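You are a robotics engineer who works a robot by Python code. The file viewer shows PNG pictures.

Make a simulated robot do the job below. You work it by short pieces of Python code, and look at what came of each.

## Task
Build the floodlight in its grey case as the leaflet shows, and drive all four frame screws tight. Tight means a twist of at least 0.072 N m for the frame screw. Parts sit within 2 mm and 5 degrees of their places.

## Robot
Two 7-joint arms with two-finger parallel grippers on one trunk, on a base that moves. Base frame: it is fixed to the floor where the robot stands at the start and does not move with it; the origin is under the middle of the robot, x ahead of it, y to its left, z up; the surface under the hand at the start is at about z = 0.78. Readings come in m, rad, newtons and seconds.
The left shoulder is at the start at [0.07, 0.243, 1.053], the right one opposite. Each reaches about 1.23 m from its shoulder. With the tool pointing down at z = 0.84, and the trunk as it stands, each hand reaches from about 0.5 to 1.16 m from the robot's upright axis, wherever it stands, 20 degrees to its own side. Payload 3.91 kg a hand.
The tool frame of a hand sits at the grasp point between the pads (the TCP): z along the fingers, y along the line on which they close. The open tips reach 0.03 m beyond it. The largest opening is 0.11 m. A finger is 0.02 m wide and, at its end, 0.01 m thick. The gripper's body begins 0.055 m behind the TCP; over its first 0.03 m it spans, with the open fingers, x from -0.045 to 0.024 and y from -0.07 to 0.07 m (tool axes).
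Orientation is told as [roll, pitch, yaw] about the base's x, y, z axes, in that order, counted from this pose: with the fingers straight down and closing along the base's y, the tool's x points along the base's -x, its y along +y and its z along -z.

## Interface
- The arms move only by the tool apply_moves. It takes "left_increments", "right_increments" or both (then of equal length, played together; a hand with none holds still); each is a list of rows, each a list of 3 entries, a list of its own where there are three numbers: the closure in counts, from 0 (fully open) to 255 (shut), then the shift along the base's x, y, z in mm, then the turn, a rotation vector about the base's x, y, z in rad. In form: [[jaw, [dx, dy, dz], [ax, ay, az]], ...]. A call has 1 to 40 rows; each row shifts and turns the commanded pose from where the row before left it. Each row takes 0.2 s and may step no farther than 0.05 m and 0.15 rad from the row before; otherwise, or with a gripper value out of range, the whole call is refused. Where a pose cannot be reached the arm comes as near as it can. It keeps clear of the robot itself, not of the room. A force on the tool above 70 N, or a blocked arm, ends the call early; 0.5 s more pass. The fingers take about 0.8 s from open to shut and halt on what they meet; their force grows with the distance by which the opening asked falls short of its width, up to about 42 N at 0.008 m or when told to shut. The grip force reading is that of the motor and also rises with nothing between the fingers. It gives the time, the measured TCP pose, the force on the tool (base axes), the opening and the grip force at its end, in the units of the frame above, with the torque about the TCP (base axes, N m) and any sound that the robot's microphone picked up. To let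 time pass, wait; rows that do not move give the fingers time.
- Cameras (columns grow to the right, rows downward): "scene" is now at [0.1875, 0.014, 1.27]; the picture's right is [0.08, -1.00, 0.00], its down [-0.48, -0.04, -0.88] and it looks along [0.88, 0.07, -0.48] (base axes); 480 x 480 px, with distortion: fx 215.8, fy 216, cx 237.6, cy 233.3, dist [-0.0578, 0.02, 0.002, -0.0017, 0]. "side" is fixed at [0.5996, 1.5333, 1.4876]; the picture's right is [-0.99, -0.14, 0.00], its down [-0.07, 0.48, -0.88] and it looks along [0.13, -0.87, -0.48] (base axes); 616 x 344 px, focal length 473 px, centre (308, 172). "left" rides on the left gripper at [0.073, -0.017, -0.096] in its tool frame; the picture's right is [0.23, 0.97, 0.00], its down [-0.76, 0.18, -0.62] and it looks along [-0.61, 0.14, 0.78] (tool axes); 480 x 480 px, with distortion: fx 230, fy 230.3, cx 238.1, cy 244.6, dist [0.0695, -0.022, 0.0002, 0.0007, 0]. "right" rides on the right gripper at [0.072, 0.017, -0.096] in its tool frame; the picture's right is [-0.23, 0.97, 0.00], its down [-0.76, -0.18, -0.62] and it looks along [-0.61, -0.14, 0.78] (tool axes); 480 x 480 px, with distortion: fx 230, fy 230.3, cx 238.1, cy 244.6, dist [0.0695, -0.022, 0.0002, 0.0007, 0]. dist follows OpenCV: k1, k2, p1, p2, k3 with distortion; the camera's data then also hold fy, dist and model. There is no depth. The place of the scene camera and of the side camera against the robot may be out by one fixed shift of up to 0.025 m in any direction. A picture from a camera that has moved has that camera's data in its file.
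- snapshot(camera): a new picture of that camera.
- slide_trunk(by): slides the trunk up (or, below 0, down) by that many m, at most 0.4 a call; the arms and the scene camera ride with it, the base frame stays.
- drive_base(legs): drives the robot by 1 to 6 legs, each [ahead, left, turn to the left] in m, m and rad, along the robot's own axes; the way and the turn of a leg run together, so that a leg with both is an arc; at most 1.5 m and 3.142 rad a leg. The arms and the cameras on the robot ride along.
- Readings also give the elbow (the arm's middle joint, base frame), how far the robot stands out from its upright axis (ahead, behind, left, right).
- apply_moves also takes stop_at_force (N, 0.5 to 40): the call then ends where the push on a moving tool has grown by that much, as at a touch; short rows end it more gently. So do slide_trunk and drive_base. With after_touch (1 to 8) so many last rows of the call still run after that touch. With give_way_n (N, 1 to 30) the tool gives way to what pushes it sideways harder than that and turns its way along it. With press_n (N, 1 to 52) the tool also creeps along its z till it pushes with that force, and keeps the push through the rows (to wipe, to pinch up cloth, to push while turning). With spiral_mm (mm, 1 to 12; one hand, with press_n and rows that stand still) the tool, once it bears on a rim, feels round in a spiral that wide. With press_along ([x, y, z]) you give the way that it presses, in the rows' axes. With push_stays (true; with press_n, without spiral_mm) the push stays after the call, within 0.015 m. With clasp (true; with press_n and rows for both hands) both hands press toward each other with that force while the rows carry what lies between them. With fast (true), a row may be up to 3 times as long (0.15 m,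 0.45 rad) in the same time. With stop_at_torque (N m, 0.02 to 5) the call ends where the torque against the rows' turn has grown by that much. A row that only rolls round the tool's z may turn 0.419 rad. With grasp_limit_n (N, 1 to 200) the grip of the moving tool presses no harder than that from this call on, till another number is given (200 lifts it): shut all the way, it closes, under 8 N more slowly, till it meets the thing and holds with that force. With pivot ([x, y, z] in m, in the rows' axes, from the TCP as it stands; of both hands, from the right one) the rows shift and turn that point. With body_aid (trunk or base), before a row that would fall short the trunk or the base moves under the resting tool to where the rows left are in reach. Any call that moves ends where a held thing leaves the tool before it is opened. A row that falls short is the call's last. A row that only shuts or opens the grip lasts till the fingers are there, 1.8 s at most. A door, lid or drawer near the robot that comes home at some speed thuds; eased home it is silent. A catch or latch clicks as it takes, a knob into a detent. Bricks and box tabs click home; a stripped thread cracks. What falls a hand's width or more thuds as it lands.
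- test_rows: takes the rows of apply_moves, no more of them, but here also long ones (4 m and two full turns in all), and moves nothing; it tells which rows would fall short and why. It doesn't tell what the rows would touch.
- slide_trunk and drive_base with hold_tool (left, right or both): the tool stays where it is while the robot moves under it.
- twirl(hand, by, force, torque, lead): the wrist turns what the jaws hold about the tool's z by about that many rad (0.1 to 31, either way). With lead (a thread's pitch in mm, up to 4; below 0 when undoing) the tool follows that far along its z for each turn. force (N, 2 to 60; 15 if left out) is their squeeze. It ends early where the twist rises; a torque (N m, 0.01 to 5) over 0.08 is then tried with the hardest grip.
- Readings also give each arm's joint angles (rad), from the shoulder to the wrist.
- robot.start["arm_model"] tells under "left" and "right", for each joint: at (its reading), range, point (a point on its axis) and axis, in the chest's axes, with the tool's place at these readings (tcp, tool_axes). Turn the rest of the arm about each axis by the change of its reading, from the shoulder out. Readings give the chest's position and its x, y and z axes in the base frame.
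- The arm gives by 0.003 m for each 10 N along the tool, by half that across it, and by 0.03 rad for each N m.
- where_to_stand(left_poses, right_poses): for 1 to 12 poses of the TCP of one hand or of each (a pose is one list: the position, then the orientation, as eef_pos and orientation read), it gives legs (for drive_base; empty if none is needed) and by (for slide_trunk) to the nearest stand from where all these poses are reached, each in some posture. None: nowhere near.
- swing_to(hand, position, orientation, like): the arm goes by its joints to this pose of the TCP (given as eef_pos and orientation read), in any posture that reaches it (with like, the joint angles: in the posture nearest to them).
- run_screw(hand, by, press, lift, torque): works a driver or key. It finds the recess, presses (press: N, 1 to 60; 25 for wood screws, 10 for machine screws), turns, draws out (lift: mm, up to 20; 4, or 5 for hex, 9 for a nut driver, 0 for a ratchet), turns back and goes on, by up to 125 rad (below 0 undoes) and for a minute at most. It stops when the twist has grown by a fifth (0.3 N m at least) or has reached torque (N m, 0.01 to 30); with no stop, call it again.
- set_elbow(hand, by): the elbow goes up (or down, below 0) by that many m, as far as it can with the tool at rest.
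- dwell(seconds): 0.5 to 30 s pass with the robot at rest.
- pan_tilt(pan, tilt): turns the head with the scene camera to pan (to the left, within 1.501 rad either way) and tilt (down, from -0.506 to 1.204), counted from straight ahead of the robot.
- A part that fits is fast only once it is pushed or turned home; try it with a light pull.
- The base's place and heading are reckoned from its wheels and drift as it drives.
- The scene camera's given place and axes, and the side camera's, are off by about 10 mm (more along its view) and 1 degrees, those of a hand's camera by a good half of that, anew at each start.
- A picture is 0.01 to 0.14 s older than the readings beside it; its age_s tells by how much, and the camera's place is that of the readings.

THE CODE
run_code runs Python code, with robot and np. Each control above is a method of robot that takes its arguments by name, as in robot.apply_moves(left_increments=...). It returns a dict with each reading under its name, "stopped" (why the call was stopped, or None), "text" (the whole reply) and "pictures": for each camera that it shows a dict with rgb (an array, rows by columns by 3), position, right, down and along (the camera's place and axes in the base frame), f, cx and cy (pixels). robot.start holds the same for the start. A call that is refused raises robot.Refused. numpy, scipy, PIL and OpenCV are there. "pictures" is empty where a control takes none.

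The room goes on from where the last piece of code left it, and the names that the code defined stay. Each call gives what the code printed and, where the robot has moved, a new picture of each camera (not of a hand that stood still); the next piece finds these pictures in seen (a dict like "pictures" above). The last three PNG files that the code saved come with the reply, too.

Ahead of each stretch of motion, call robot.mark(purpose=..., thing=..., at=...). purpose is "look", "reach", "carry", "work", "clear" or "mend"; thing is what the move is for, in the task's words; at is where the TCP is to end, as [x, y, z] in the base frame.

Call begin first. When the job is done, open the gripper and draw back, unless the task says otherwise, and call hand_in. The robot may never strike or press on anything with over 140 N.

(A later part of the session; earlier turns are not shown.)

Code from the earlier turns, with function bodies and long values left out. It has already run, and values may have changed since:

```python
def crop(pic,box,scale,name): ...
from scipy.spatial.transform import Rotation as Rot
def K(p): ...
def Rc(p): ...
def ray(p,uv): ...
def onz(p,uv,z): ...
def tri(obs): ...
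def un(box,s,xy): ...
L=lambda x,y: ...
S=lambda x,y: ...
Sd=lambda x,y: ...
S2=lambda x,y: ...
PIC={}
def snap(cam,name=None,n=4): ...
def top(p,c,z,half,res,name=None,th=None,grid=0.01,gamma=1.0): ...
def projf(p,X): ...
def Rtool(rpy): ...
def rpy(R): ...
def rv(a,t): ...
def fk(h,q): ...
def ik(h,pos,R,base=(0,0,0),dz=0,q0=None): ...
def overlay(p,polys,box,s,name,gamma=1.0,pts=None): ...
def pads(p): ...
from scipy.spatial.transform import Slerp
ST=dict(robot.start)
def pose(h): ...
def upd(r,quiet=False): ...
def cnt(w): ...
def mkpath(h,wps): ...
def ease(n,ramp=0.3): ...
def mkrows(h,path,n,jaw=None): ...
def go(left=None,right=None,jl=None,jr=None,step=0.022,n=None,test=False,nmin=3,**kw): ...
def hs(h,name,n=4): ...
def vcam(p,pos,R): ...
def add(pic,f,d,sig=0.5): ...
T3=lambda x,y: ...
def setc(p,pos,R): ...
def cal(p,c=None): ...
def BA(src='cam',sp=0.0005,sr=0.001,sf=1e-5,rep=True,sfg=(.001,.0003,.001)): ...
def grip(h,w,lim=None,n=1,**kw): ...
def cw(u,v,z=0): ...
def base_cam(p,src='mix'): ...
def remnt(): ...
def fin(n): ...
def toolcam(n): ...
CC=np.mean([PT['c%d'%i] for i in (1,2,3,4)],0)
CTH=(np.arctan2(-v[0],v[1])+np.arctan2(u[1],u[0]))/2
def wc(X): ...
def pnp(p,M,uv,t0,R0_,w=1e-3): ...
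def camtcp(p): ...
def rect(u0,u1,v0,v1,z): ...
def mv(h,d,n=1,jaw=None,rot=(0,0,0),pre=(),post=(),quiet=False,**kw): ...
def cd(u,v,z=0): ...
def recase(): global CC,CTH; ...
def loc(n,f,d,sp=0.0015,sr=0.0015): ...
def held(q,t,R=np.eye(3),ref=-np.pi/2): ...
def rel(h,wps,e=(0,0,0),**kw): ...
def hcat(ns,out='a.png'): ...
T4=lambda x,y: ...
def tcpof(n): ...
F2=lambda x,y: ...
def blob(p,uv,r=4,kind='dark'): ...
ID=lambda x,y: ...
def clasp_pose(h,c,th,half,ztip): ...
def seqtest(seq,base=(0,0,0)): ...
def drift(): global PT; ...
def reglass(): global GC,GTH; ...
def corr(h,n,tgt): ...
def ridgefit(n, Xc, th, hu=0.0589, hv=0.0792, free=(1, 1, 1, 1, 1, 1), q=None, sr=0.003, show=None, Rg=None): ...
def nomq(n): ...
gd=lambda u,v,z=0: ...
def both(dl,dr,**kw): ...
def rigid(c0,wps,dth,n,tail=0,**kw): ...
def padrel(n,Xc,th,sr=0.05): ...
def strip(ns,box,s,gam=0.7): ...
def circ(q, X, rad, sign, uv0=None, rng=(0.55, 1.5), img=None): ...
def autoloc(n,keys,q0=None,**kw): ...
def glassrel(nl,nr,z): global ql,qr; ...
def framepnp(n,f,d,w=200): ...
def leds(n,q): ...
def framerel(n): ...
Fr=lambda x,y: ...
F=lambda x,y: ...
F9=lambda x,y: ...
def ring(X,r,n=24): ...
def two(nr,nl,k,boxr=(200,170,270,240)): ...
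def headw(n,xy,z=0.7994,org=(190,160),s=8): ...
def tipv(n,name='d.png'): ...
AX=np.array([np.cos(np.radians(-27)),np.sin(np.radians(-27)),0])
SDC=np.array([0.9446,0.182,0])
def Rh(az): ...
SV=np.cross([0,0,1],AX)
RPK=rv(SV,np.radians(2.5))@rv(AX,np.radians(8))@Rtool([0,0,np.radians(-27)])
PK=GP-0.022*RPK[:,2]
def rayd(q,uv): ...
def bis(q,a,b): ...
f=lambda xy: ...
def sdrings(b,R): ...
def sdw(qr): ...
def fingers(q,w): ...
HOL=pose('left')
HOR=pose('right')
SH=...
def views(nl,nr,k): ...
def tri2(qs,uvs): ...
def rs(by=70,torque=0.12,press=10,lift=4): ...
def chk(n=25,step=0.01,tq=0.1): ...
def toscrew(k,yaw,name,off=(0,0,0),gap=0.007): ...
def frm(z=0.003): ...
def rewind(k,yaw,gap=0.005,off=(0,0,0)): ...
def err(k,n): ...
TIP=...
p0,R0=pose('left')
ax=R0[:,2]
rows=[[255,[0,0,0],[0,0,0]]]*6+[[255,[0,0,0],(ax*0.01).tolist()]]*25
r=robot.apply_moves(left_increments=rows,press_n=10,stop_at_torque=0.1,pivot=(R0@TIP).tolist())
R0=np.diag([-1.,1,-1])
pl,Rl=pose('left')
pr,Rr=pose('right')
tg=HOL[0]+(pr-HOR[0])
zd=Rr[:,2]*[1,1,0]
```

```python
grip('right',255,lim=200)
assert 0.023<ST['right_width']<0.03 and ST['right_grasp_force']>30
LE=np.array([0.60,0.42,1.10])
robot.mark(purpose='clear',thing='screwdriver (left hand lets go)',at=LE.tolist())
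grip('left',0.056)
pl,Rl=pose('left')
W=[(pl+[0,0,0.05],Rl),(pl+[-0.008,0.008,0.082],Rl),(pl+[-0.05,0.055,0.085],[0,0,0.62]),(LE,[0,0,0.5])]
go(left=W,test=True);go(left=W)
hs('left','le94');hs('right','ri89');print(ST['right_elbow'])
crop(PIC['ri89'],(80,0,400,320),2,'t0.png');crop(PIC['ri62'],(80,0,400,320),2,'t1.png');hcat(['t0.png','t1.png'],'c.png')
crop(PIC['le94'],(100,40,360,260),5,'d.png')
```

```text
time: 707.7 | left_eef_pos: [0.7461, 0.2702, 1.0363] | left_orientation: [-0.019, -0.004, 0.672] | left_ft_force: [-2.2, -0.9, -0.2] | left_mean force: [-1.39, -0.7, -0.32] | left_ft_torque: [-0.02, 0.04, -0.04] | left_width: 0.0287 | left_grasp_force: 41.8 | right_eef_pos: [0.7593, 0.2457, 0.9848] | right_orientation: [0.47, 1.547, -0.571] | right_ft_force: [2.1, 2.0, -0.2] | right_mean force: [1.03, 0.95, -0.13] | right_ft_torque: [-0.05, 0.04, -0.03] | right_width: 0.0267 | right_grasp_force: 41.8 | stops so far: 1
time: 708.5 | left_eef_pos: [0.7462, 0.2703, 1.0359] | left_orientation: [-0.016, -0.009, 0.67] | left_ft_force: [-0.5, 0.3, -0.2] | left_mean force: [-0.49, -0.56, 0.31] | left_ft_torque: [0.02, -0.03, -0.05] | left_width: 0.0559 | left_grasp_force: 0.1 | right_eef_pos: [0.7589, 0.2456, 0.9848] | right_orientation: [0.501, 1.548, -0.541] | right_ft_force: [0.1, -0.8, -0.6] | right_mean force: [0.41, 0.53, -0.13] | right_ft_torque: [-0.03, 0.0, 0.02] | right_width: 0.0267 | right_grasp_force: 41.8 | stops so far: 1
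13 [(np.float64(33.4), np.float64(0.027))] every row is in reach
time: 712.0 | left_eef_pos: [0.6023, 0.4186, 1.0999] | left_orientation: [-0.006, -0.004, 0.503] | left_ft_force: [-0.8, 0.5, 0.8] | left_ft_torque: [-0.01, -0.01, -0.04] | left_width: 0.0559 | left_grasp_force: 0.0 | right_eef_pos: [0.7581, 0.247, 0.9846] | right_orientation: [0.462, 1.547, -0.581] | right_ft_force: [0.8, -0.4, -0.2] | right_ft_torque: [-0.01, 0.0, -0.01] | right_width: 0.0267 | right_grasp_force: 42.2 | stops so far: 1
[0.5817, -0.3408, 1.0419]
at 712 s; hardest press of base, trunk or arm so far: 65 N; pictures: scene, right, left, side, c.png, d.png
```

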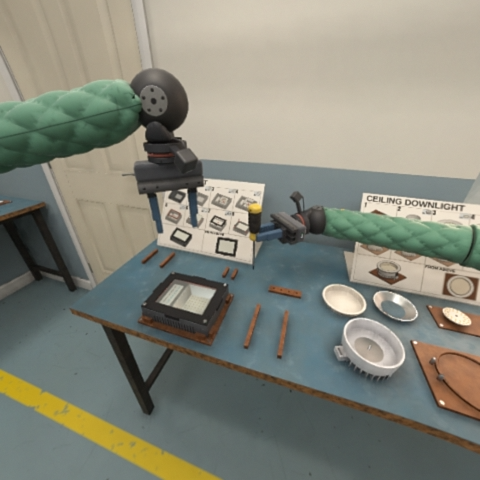

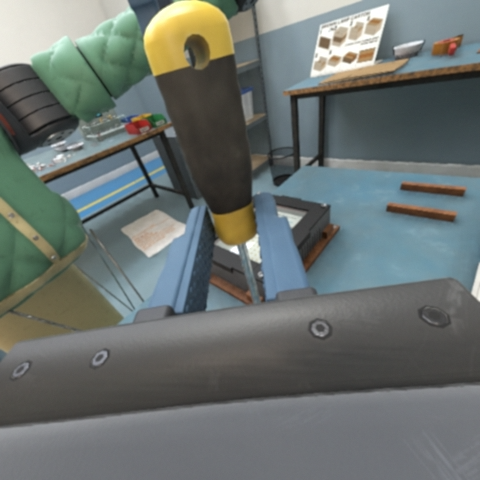

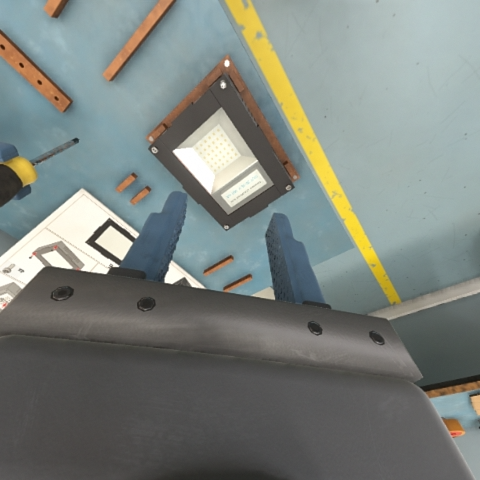

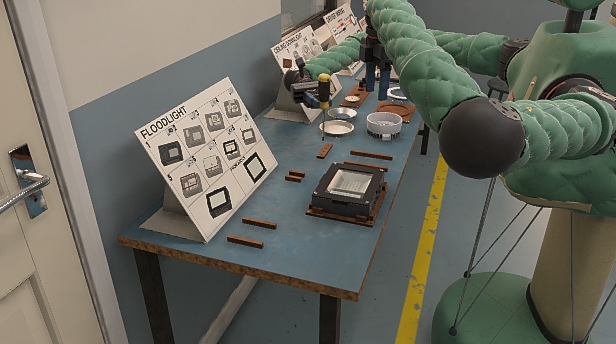

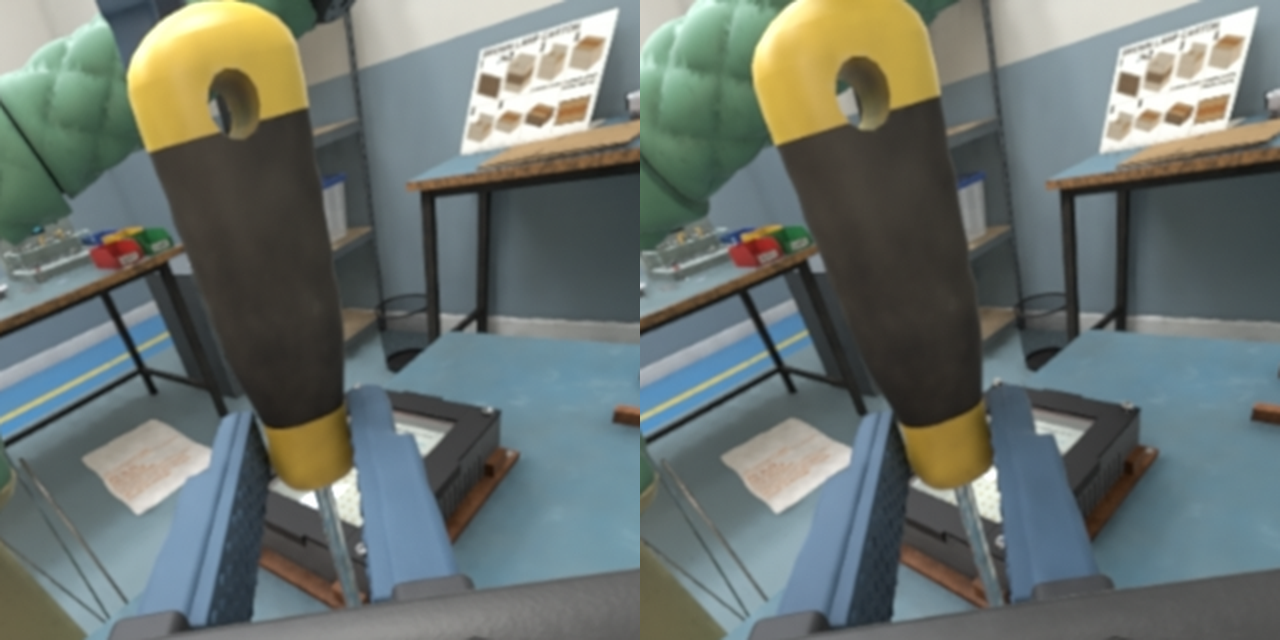

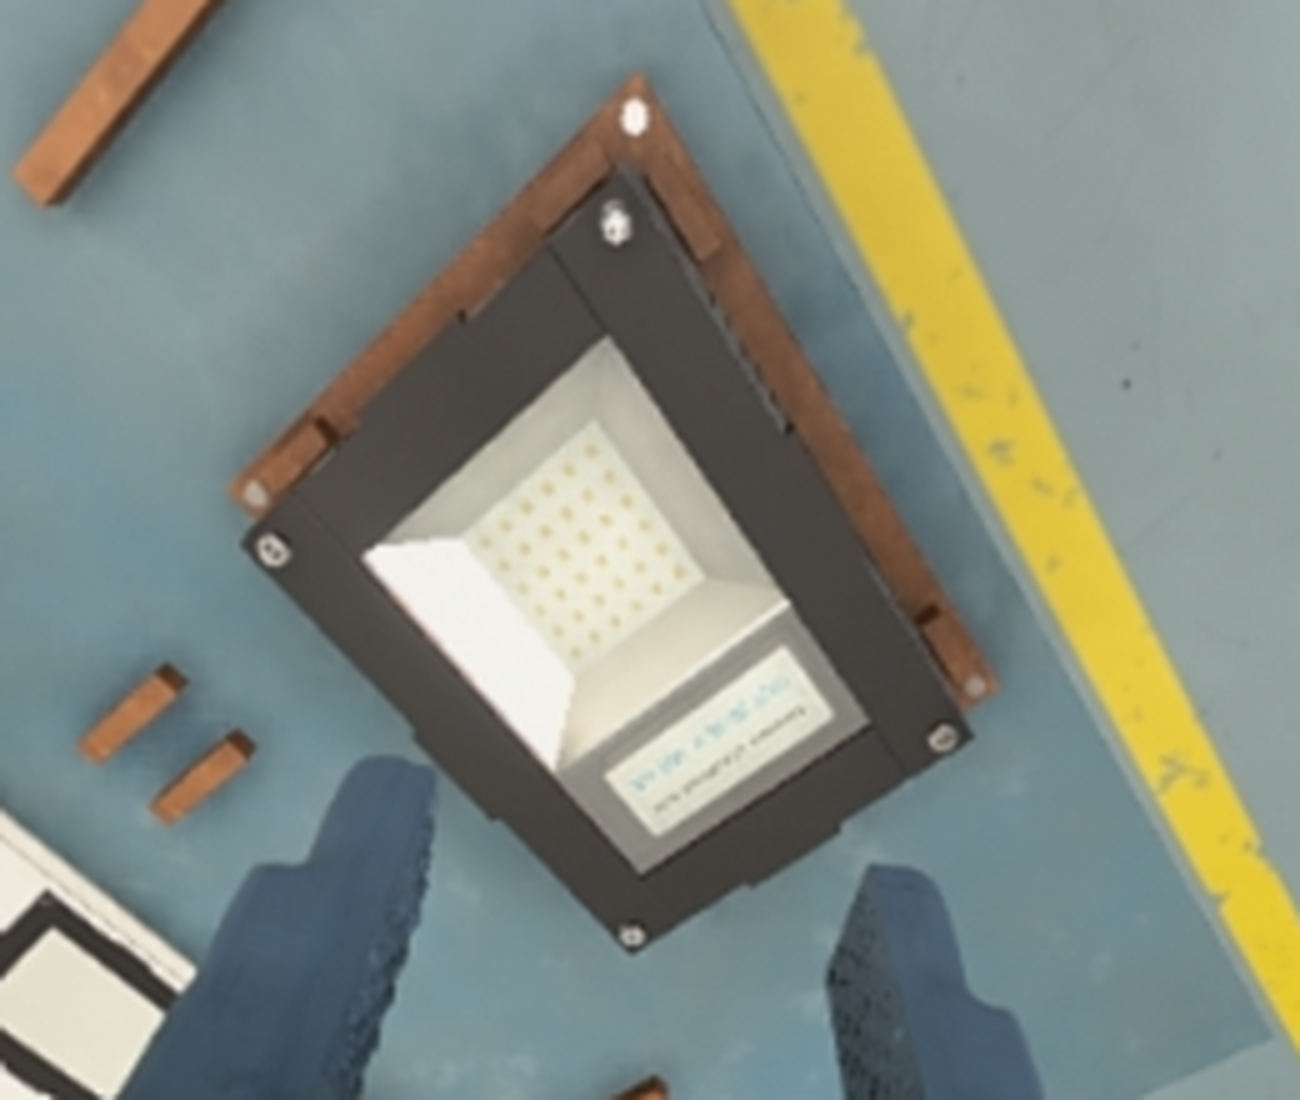

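```python
RPL=rv(SV,np.radians(1.6))@RPK
robot.mark(purpose='carry',thing='screwdriver back to its place',at=PK.tolist())
sl=Slerp([0,1],Rot.from_matrix(np.array([RPL,pose('right')[1]])))
go(right=[(np.array([0.805,0.21,0.97]),sl(0.62).as_matrix())],n=7)
print(ST['right_elbow'])
assert ST['right_elbow'][2]>1.0 and not ST['stopped']
go(right=[(np.array([0.875,0.185,0.92]),sl(0.12).as_matrix()),(PK-0.055*RPK[:,2]-0.02*AX,RPL),(PK-0.028*RPK[:,2]-0.003*AX,RPL),(PK+[0,0,0.011]-0.001*SV,RPL)],n=17)
print(ST['right_elbow'],PK)
hs('right','ri90');hs('left','le95')
crop(PIC['ri90'],(80,0,400,320),2.5,'t0.png');snap('side','siB',4);crop(PIC['siB'],(240,90,320,170),10,'t1.png');hcat(['t0.png','t1.png'],'c.png')
```

```text
time: 714.5 | left_eef_pos: [0.6023, 0.4186, 1.0998] | left_orientation: [-0.006, -0.002, 0.503] | left_ft_force: [0.8, 0.1, 0.2] | left_ft_torque: [0.0, -0.03, 0.02] | left_width: 0.0559 | left_grasp_force: 0.0 | right_eef_pos: [0.8069, 0.2076, 0.9706] | right_orientation: [0.289, 0.986, -0.619] | right_ft_force: [-0.5, 0.8, -0.6] | right_ft_torque: [0.02, 0.0, -0.01] | right_width: 0.0267 | right_grasp_force: 42.1 | stops so far: 1
[0.5857, -0.3218, 1.1294]
time: 718.4 | left_eef_pos: [0.6, 0.4186, 1.0999] | left_orientation: [-0.006, -0.002, 0.503] | left_ft_force: [0.0, 0.1, -0.4] | left_ft_torque: [0.01, 0.01, 0.01] | left_width: 0.0559 | left_grasp_force: 0.0 | right_eef_pos: [0.9319, 0.1857, 0.8284] | right_orientation: [0.141, 0.07, -0.469] | right_ft_force: [0.2, -0.3, 0.2] | right_ft_torque: [0.02, 0.02, -0.02] | right_width: 0.0267 | right_grasp_force: 42.0 | stops so far: 1
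[0.6306, -0.2181, 1.1888] [0.9339 0.1843 0.8168]
at 718 s; hardest press of base, trunk or arm so far: 65 N; pictures: scene, right, side, c.png
```

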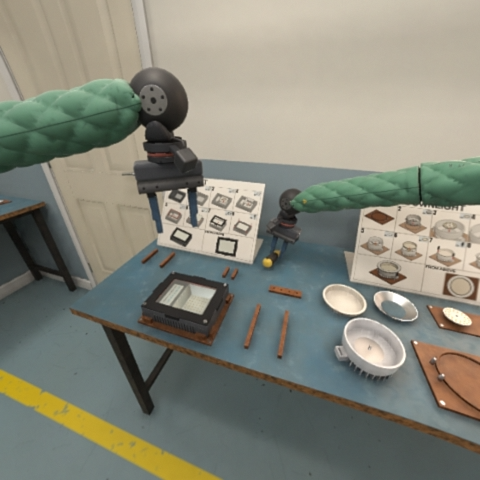

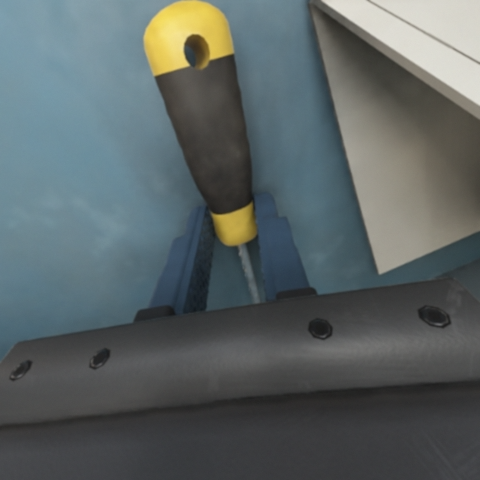

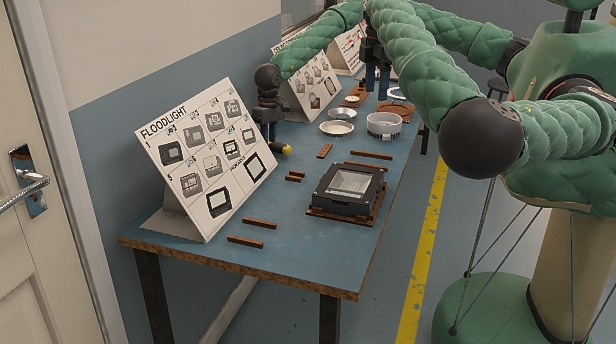

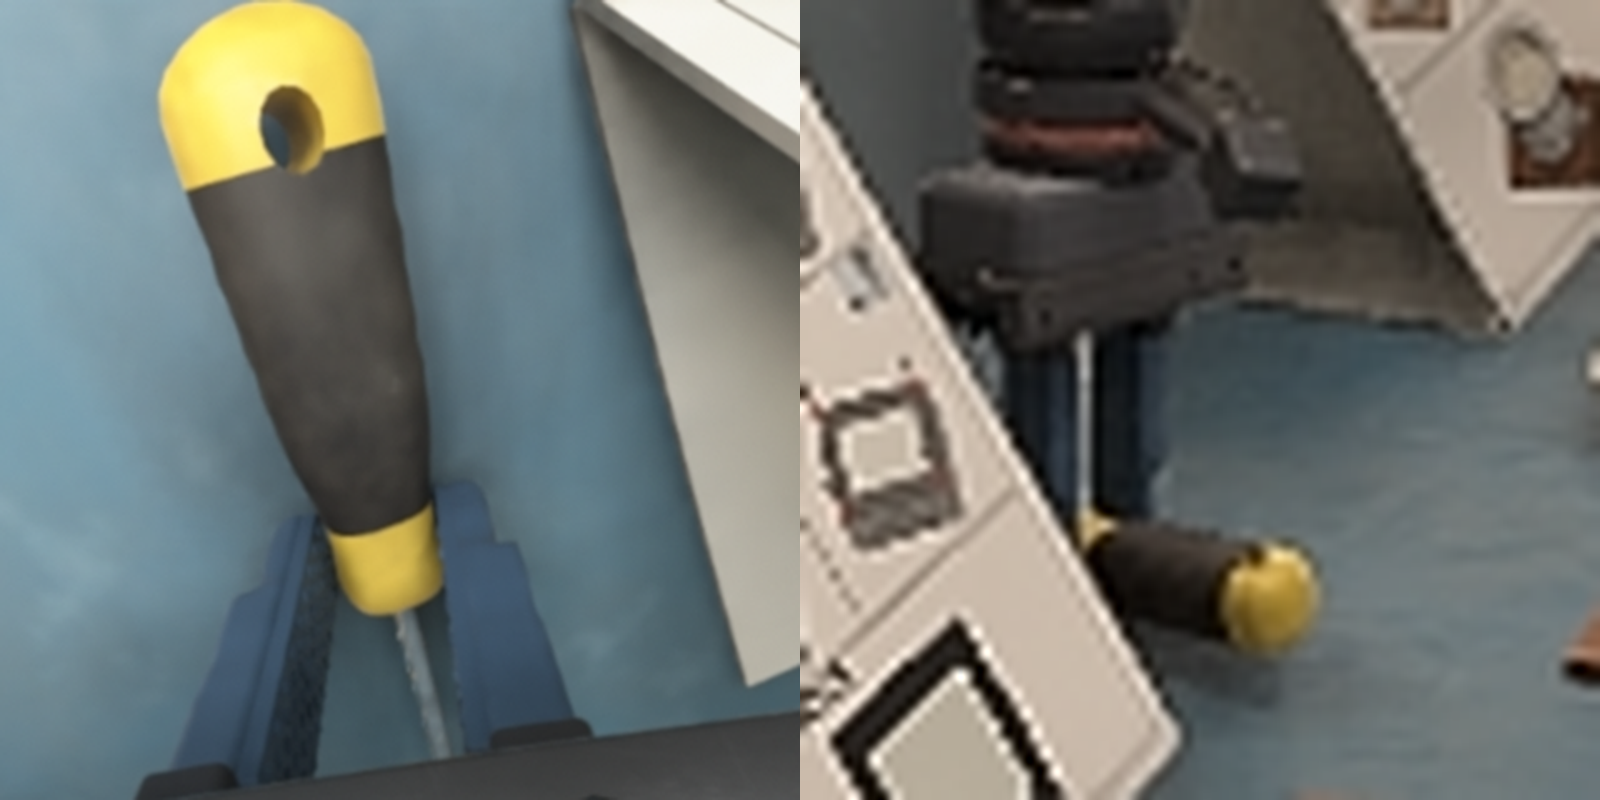

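```python
mv('right',[0,0,-12],9,stop_at_force=2.5)
hs('right','ri91');crop(PIC['ri91'],(80,0,400,320),2.5,'c.png')
```

```text
time: 720.7 | left_eef_pos: [0.6, 0.4187, 1.0998] | left_orientation: [-0.006, -0.002, 0.503] | left_ft_force: [-0.4, 1.2, 0.2] | left_ft_torque: [-0.01, -0.05, 0.0] | left_width: 0.0559 | left_grasp_force: 0.1 | right_eef_pos: [0.9316, 0.1844, 0.8186] | right_orientation: [0.141, 0.07, -0.469] | right_ft_force: [-0.3, 1.1, 2.5] | right_ft_torque: [-0.01, 0.03, 0.01] | right_width: 0.0267 | right_grasp_force: 41.8 | stops so far: 1 | stopped in row 9 (right hand): the force on the tool changed by as much as was asked; the commanded pose now lies on the row's line, as far along as the tool got
at 721 s; hardest press of base, trunk or arm so far: 65 N; pictures: scene, right, side, c.png
```

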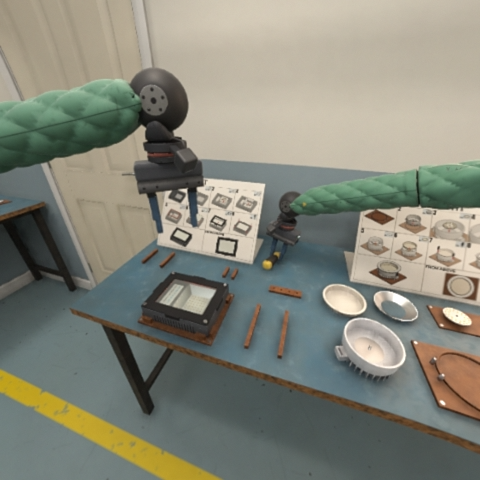

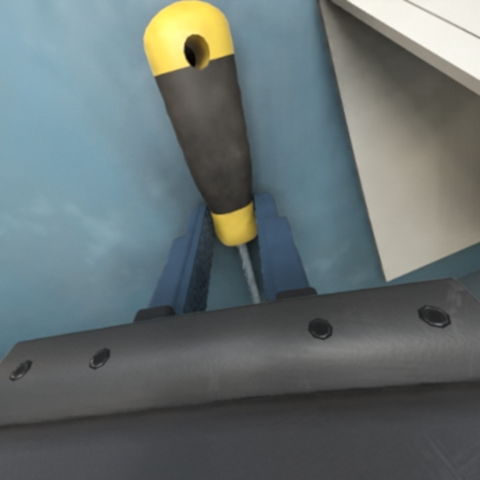

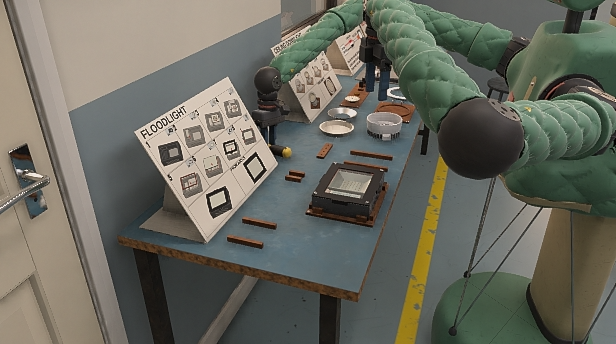

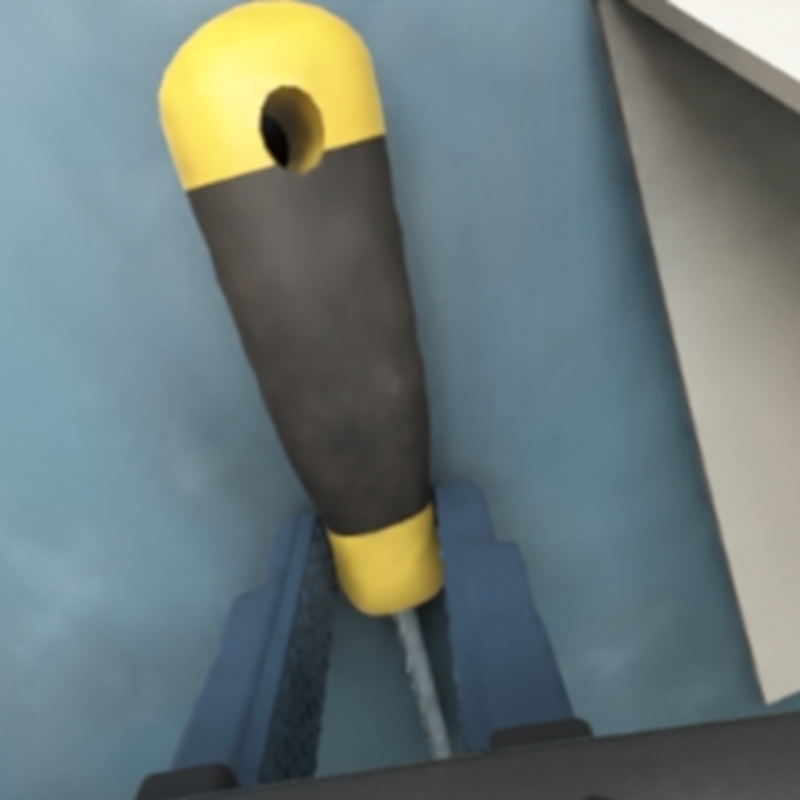

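```python
RE=np.array([0.80,0.12,0.99])
robot.mark(purpose='clear',thing='screwdriver',at=RE.tolist())
grip('right',0.042)
pr,Rr=pose('right')
go(right=[(pr-0.03*RPK[:,2]-0.003*AX,Rr),(pr-0.07*RPK[:,2]-0.028*AX,Rr),(np.array([0.86,0.165,0.94]),[0.07,0.03,-0.47]),(RE,[0,0,-0.47])])
hs('right','ri92');hs('left','le96');snap('side','siC',4);snap('scene','scC',4);print(ST['right_elbow'])
top(nomq('ri92'),SDC,0.796,(0.13,0.07),0.0003,'t0.png',th=np.radians(-27));top(nomq('le96'),CC,0.8348,(0.13,0.13),0.0003,'t1.png',th=CTH if abs(CTH)<1 else np.radians(CTH),gamma=0.8);hcat(['t0.png','t1.png'],'c.png')
crop(PIC['siC'],(310,60,440,150),7,'t0.png');crop(PIC['si0'],(310,60,440,150),7,'t1.png');hcat(['t0.png','t1.png'],'d.png')
```

```text
time: 721.6 | left_eef_pos: [0.5999, 0.4187, 1.0999] | left_orientation: [-0.008, -0.001, 0.503] | left_ft_force: [-0.1, 0.3, -0.9] | left_mean force: [-0.05, 0.17, -0.17] | left_ft_torque: [0.01, 0.01, 0.01] | left_width: 0.0559 | left_grasp_force: 0.1 | right_eef_pos: [0.9316, 0.1845, 0.8184] | right_orientation: [0.139, 0.07, -0.469] | right_ft_force: [-0.4, 1.2, 0.4] | right_mean force: [-0.25, 0.26, 0.3] | right_ft_torque: [0.0, 0.03, 0.04] | right_width: 0.0416 | right_grasp_force: 0.0 | stops so far: 1
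time: 724.2 | left_eef_pos: [0.6002, 0.4184, 1.0999] | left_orientation: [-0.005, -0.001, 0.504] | left_ft_force: [0.4, -0.5, 1.4] | left_ft_torque: [0.02, 0.0, 0.0] | left_width: 0.0559 | left_grasp_force: 0.0 | right_eef_pos: [0.801, 0.1209, 0.9908] | right_orientation: [0.0, 0.0, -0.47] | right_ft_force: [0.2, -1.0, -0.5] | right_ft_torque: [0.01, 0.0, -0.04] | right_width: 0.0416 | right_grasp_force: 0.1 | stops so far: 1
[0.5348, -0.2964, 1.3033]
at 724 s; hardest press of base, trunk or arm so far: 65 N; pictures: scene, right, side, c.png, d.png
```

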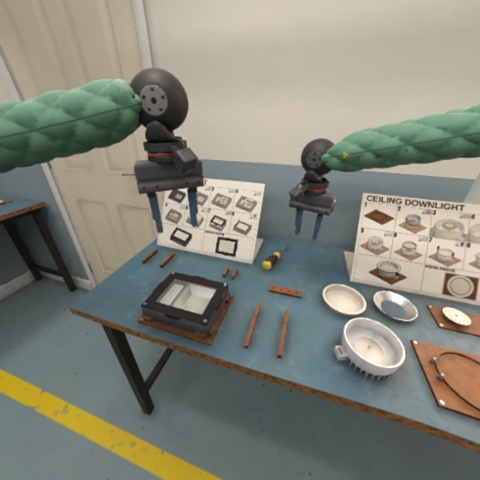

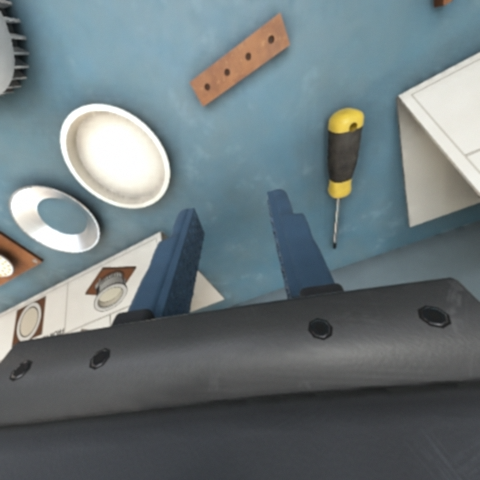

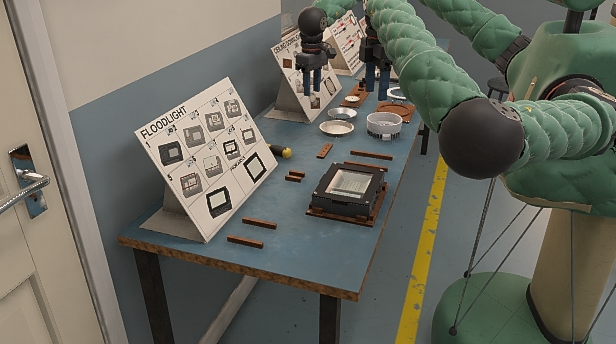

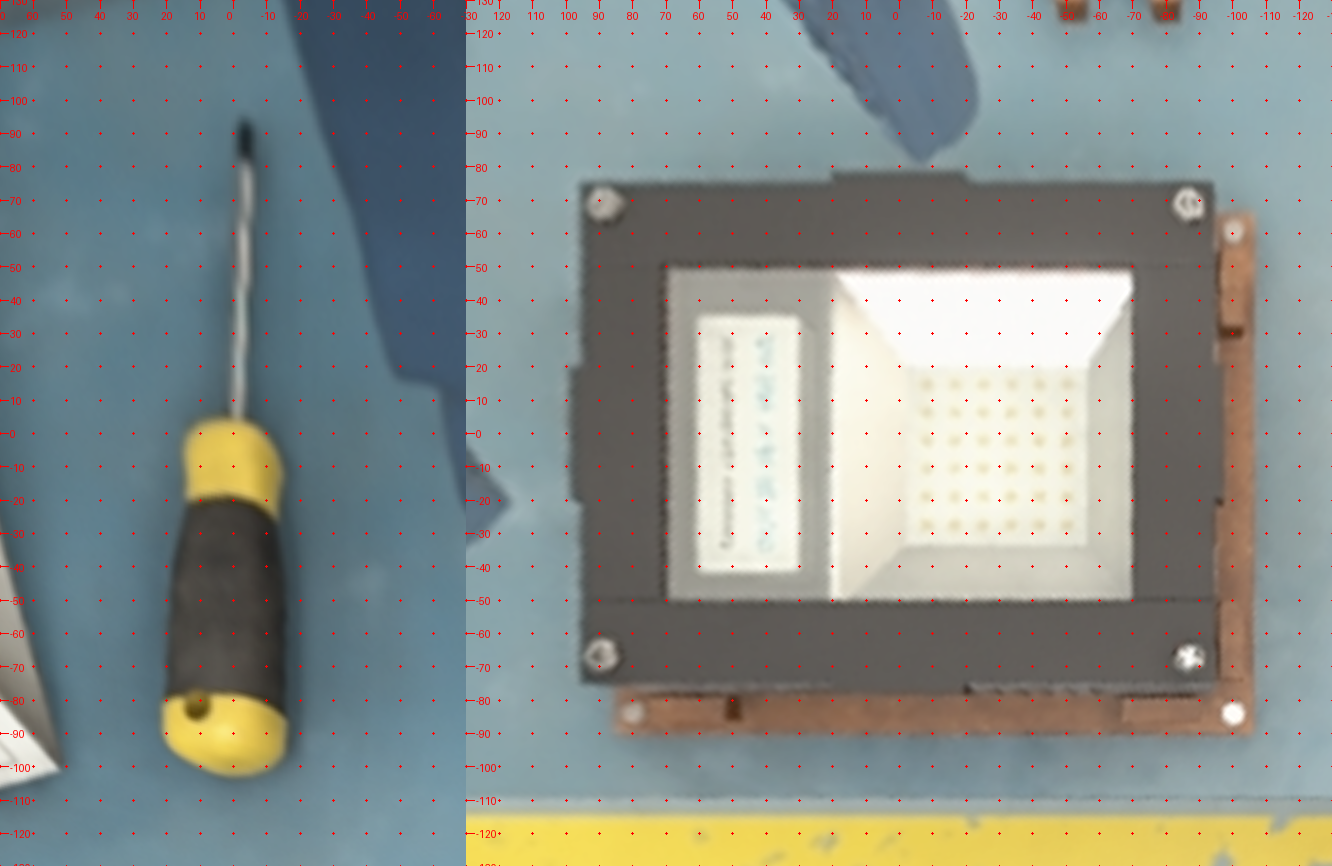

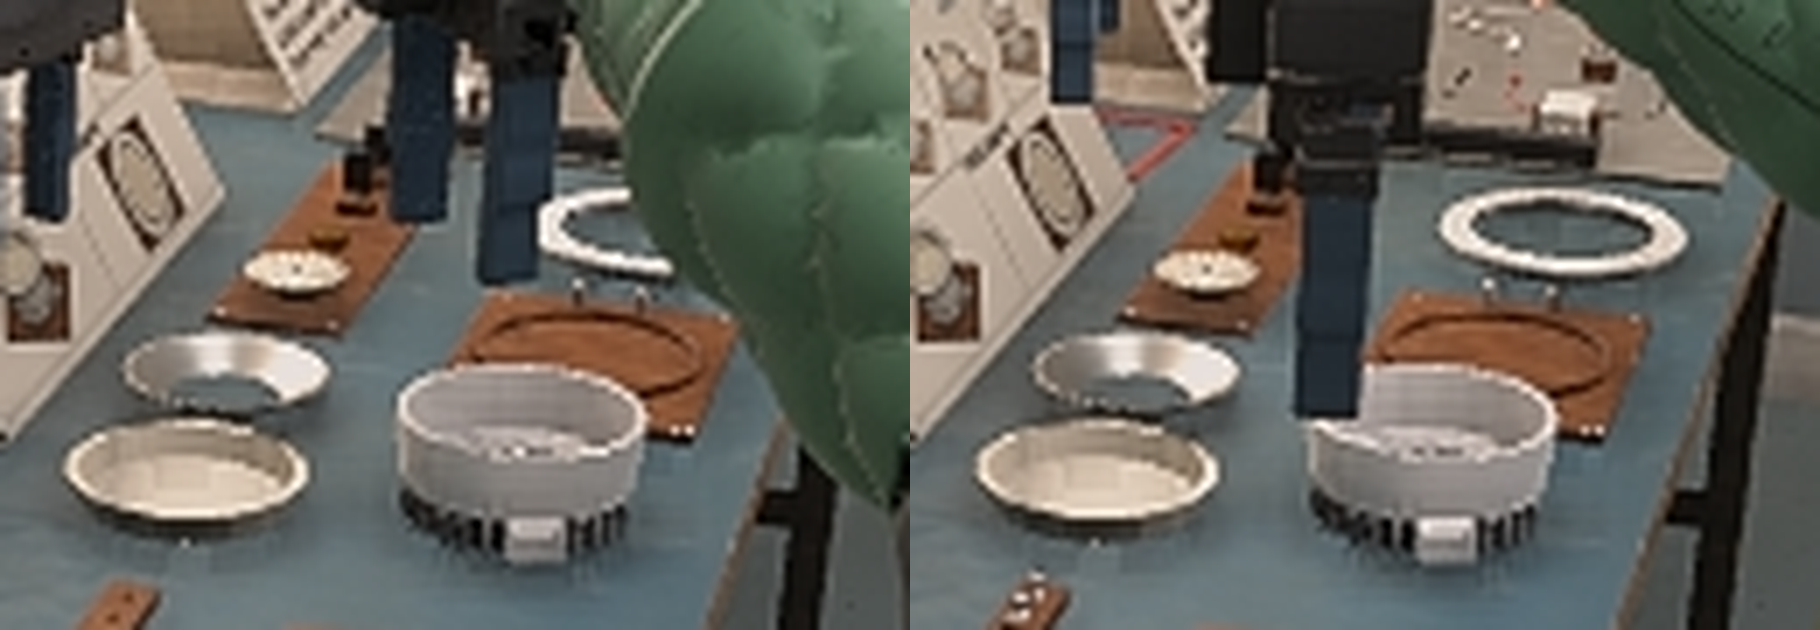

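Request:
hand_in()

```text
Handed in.
```

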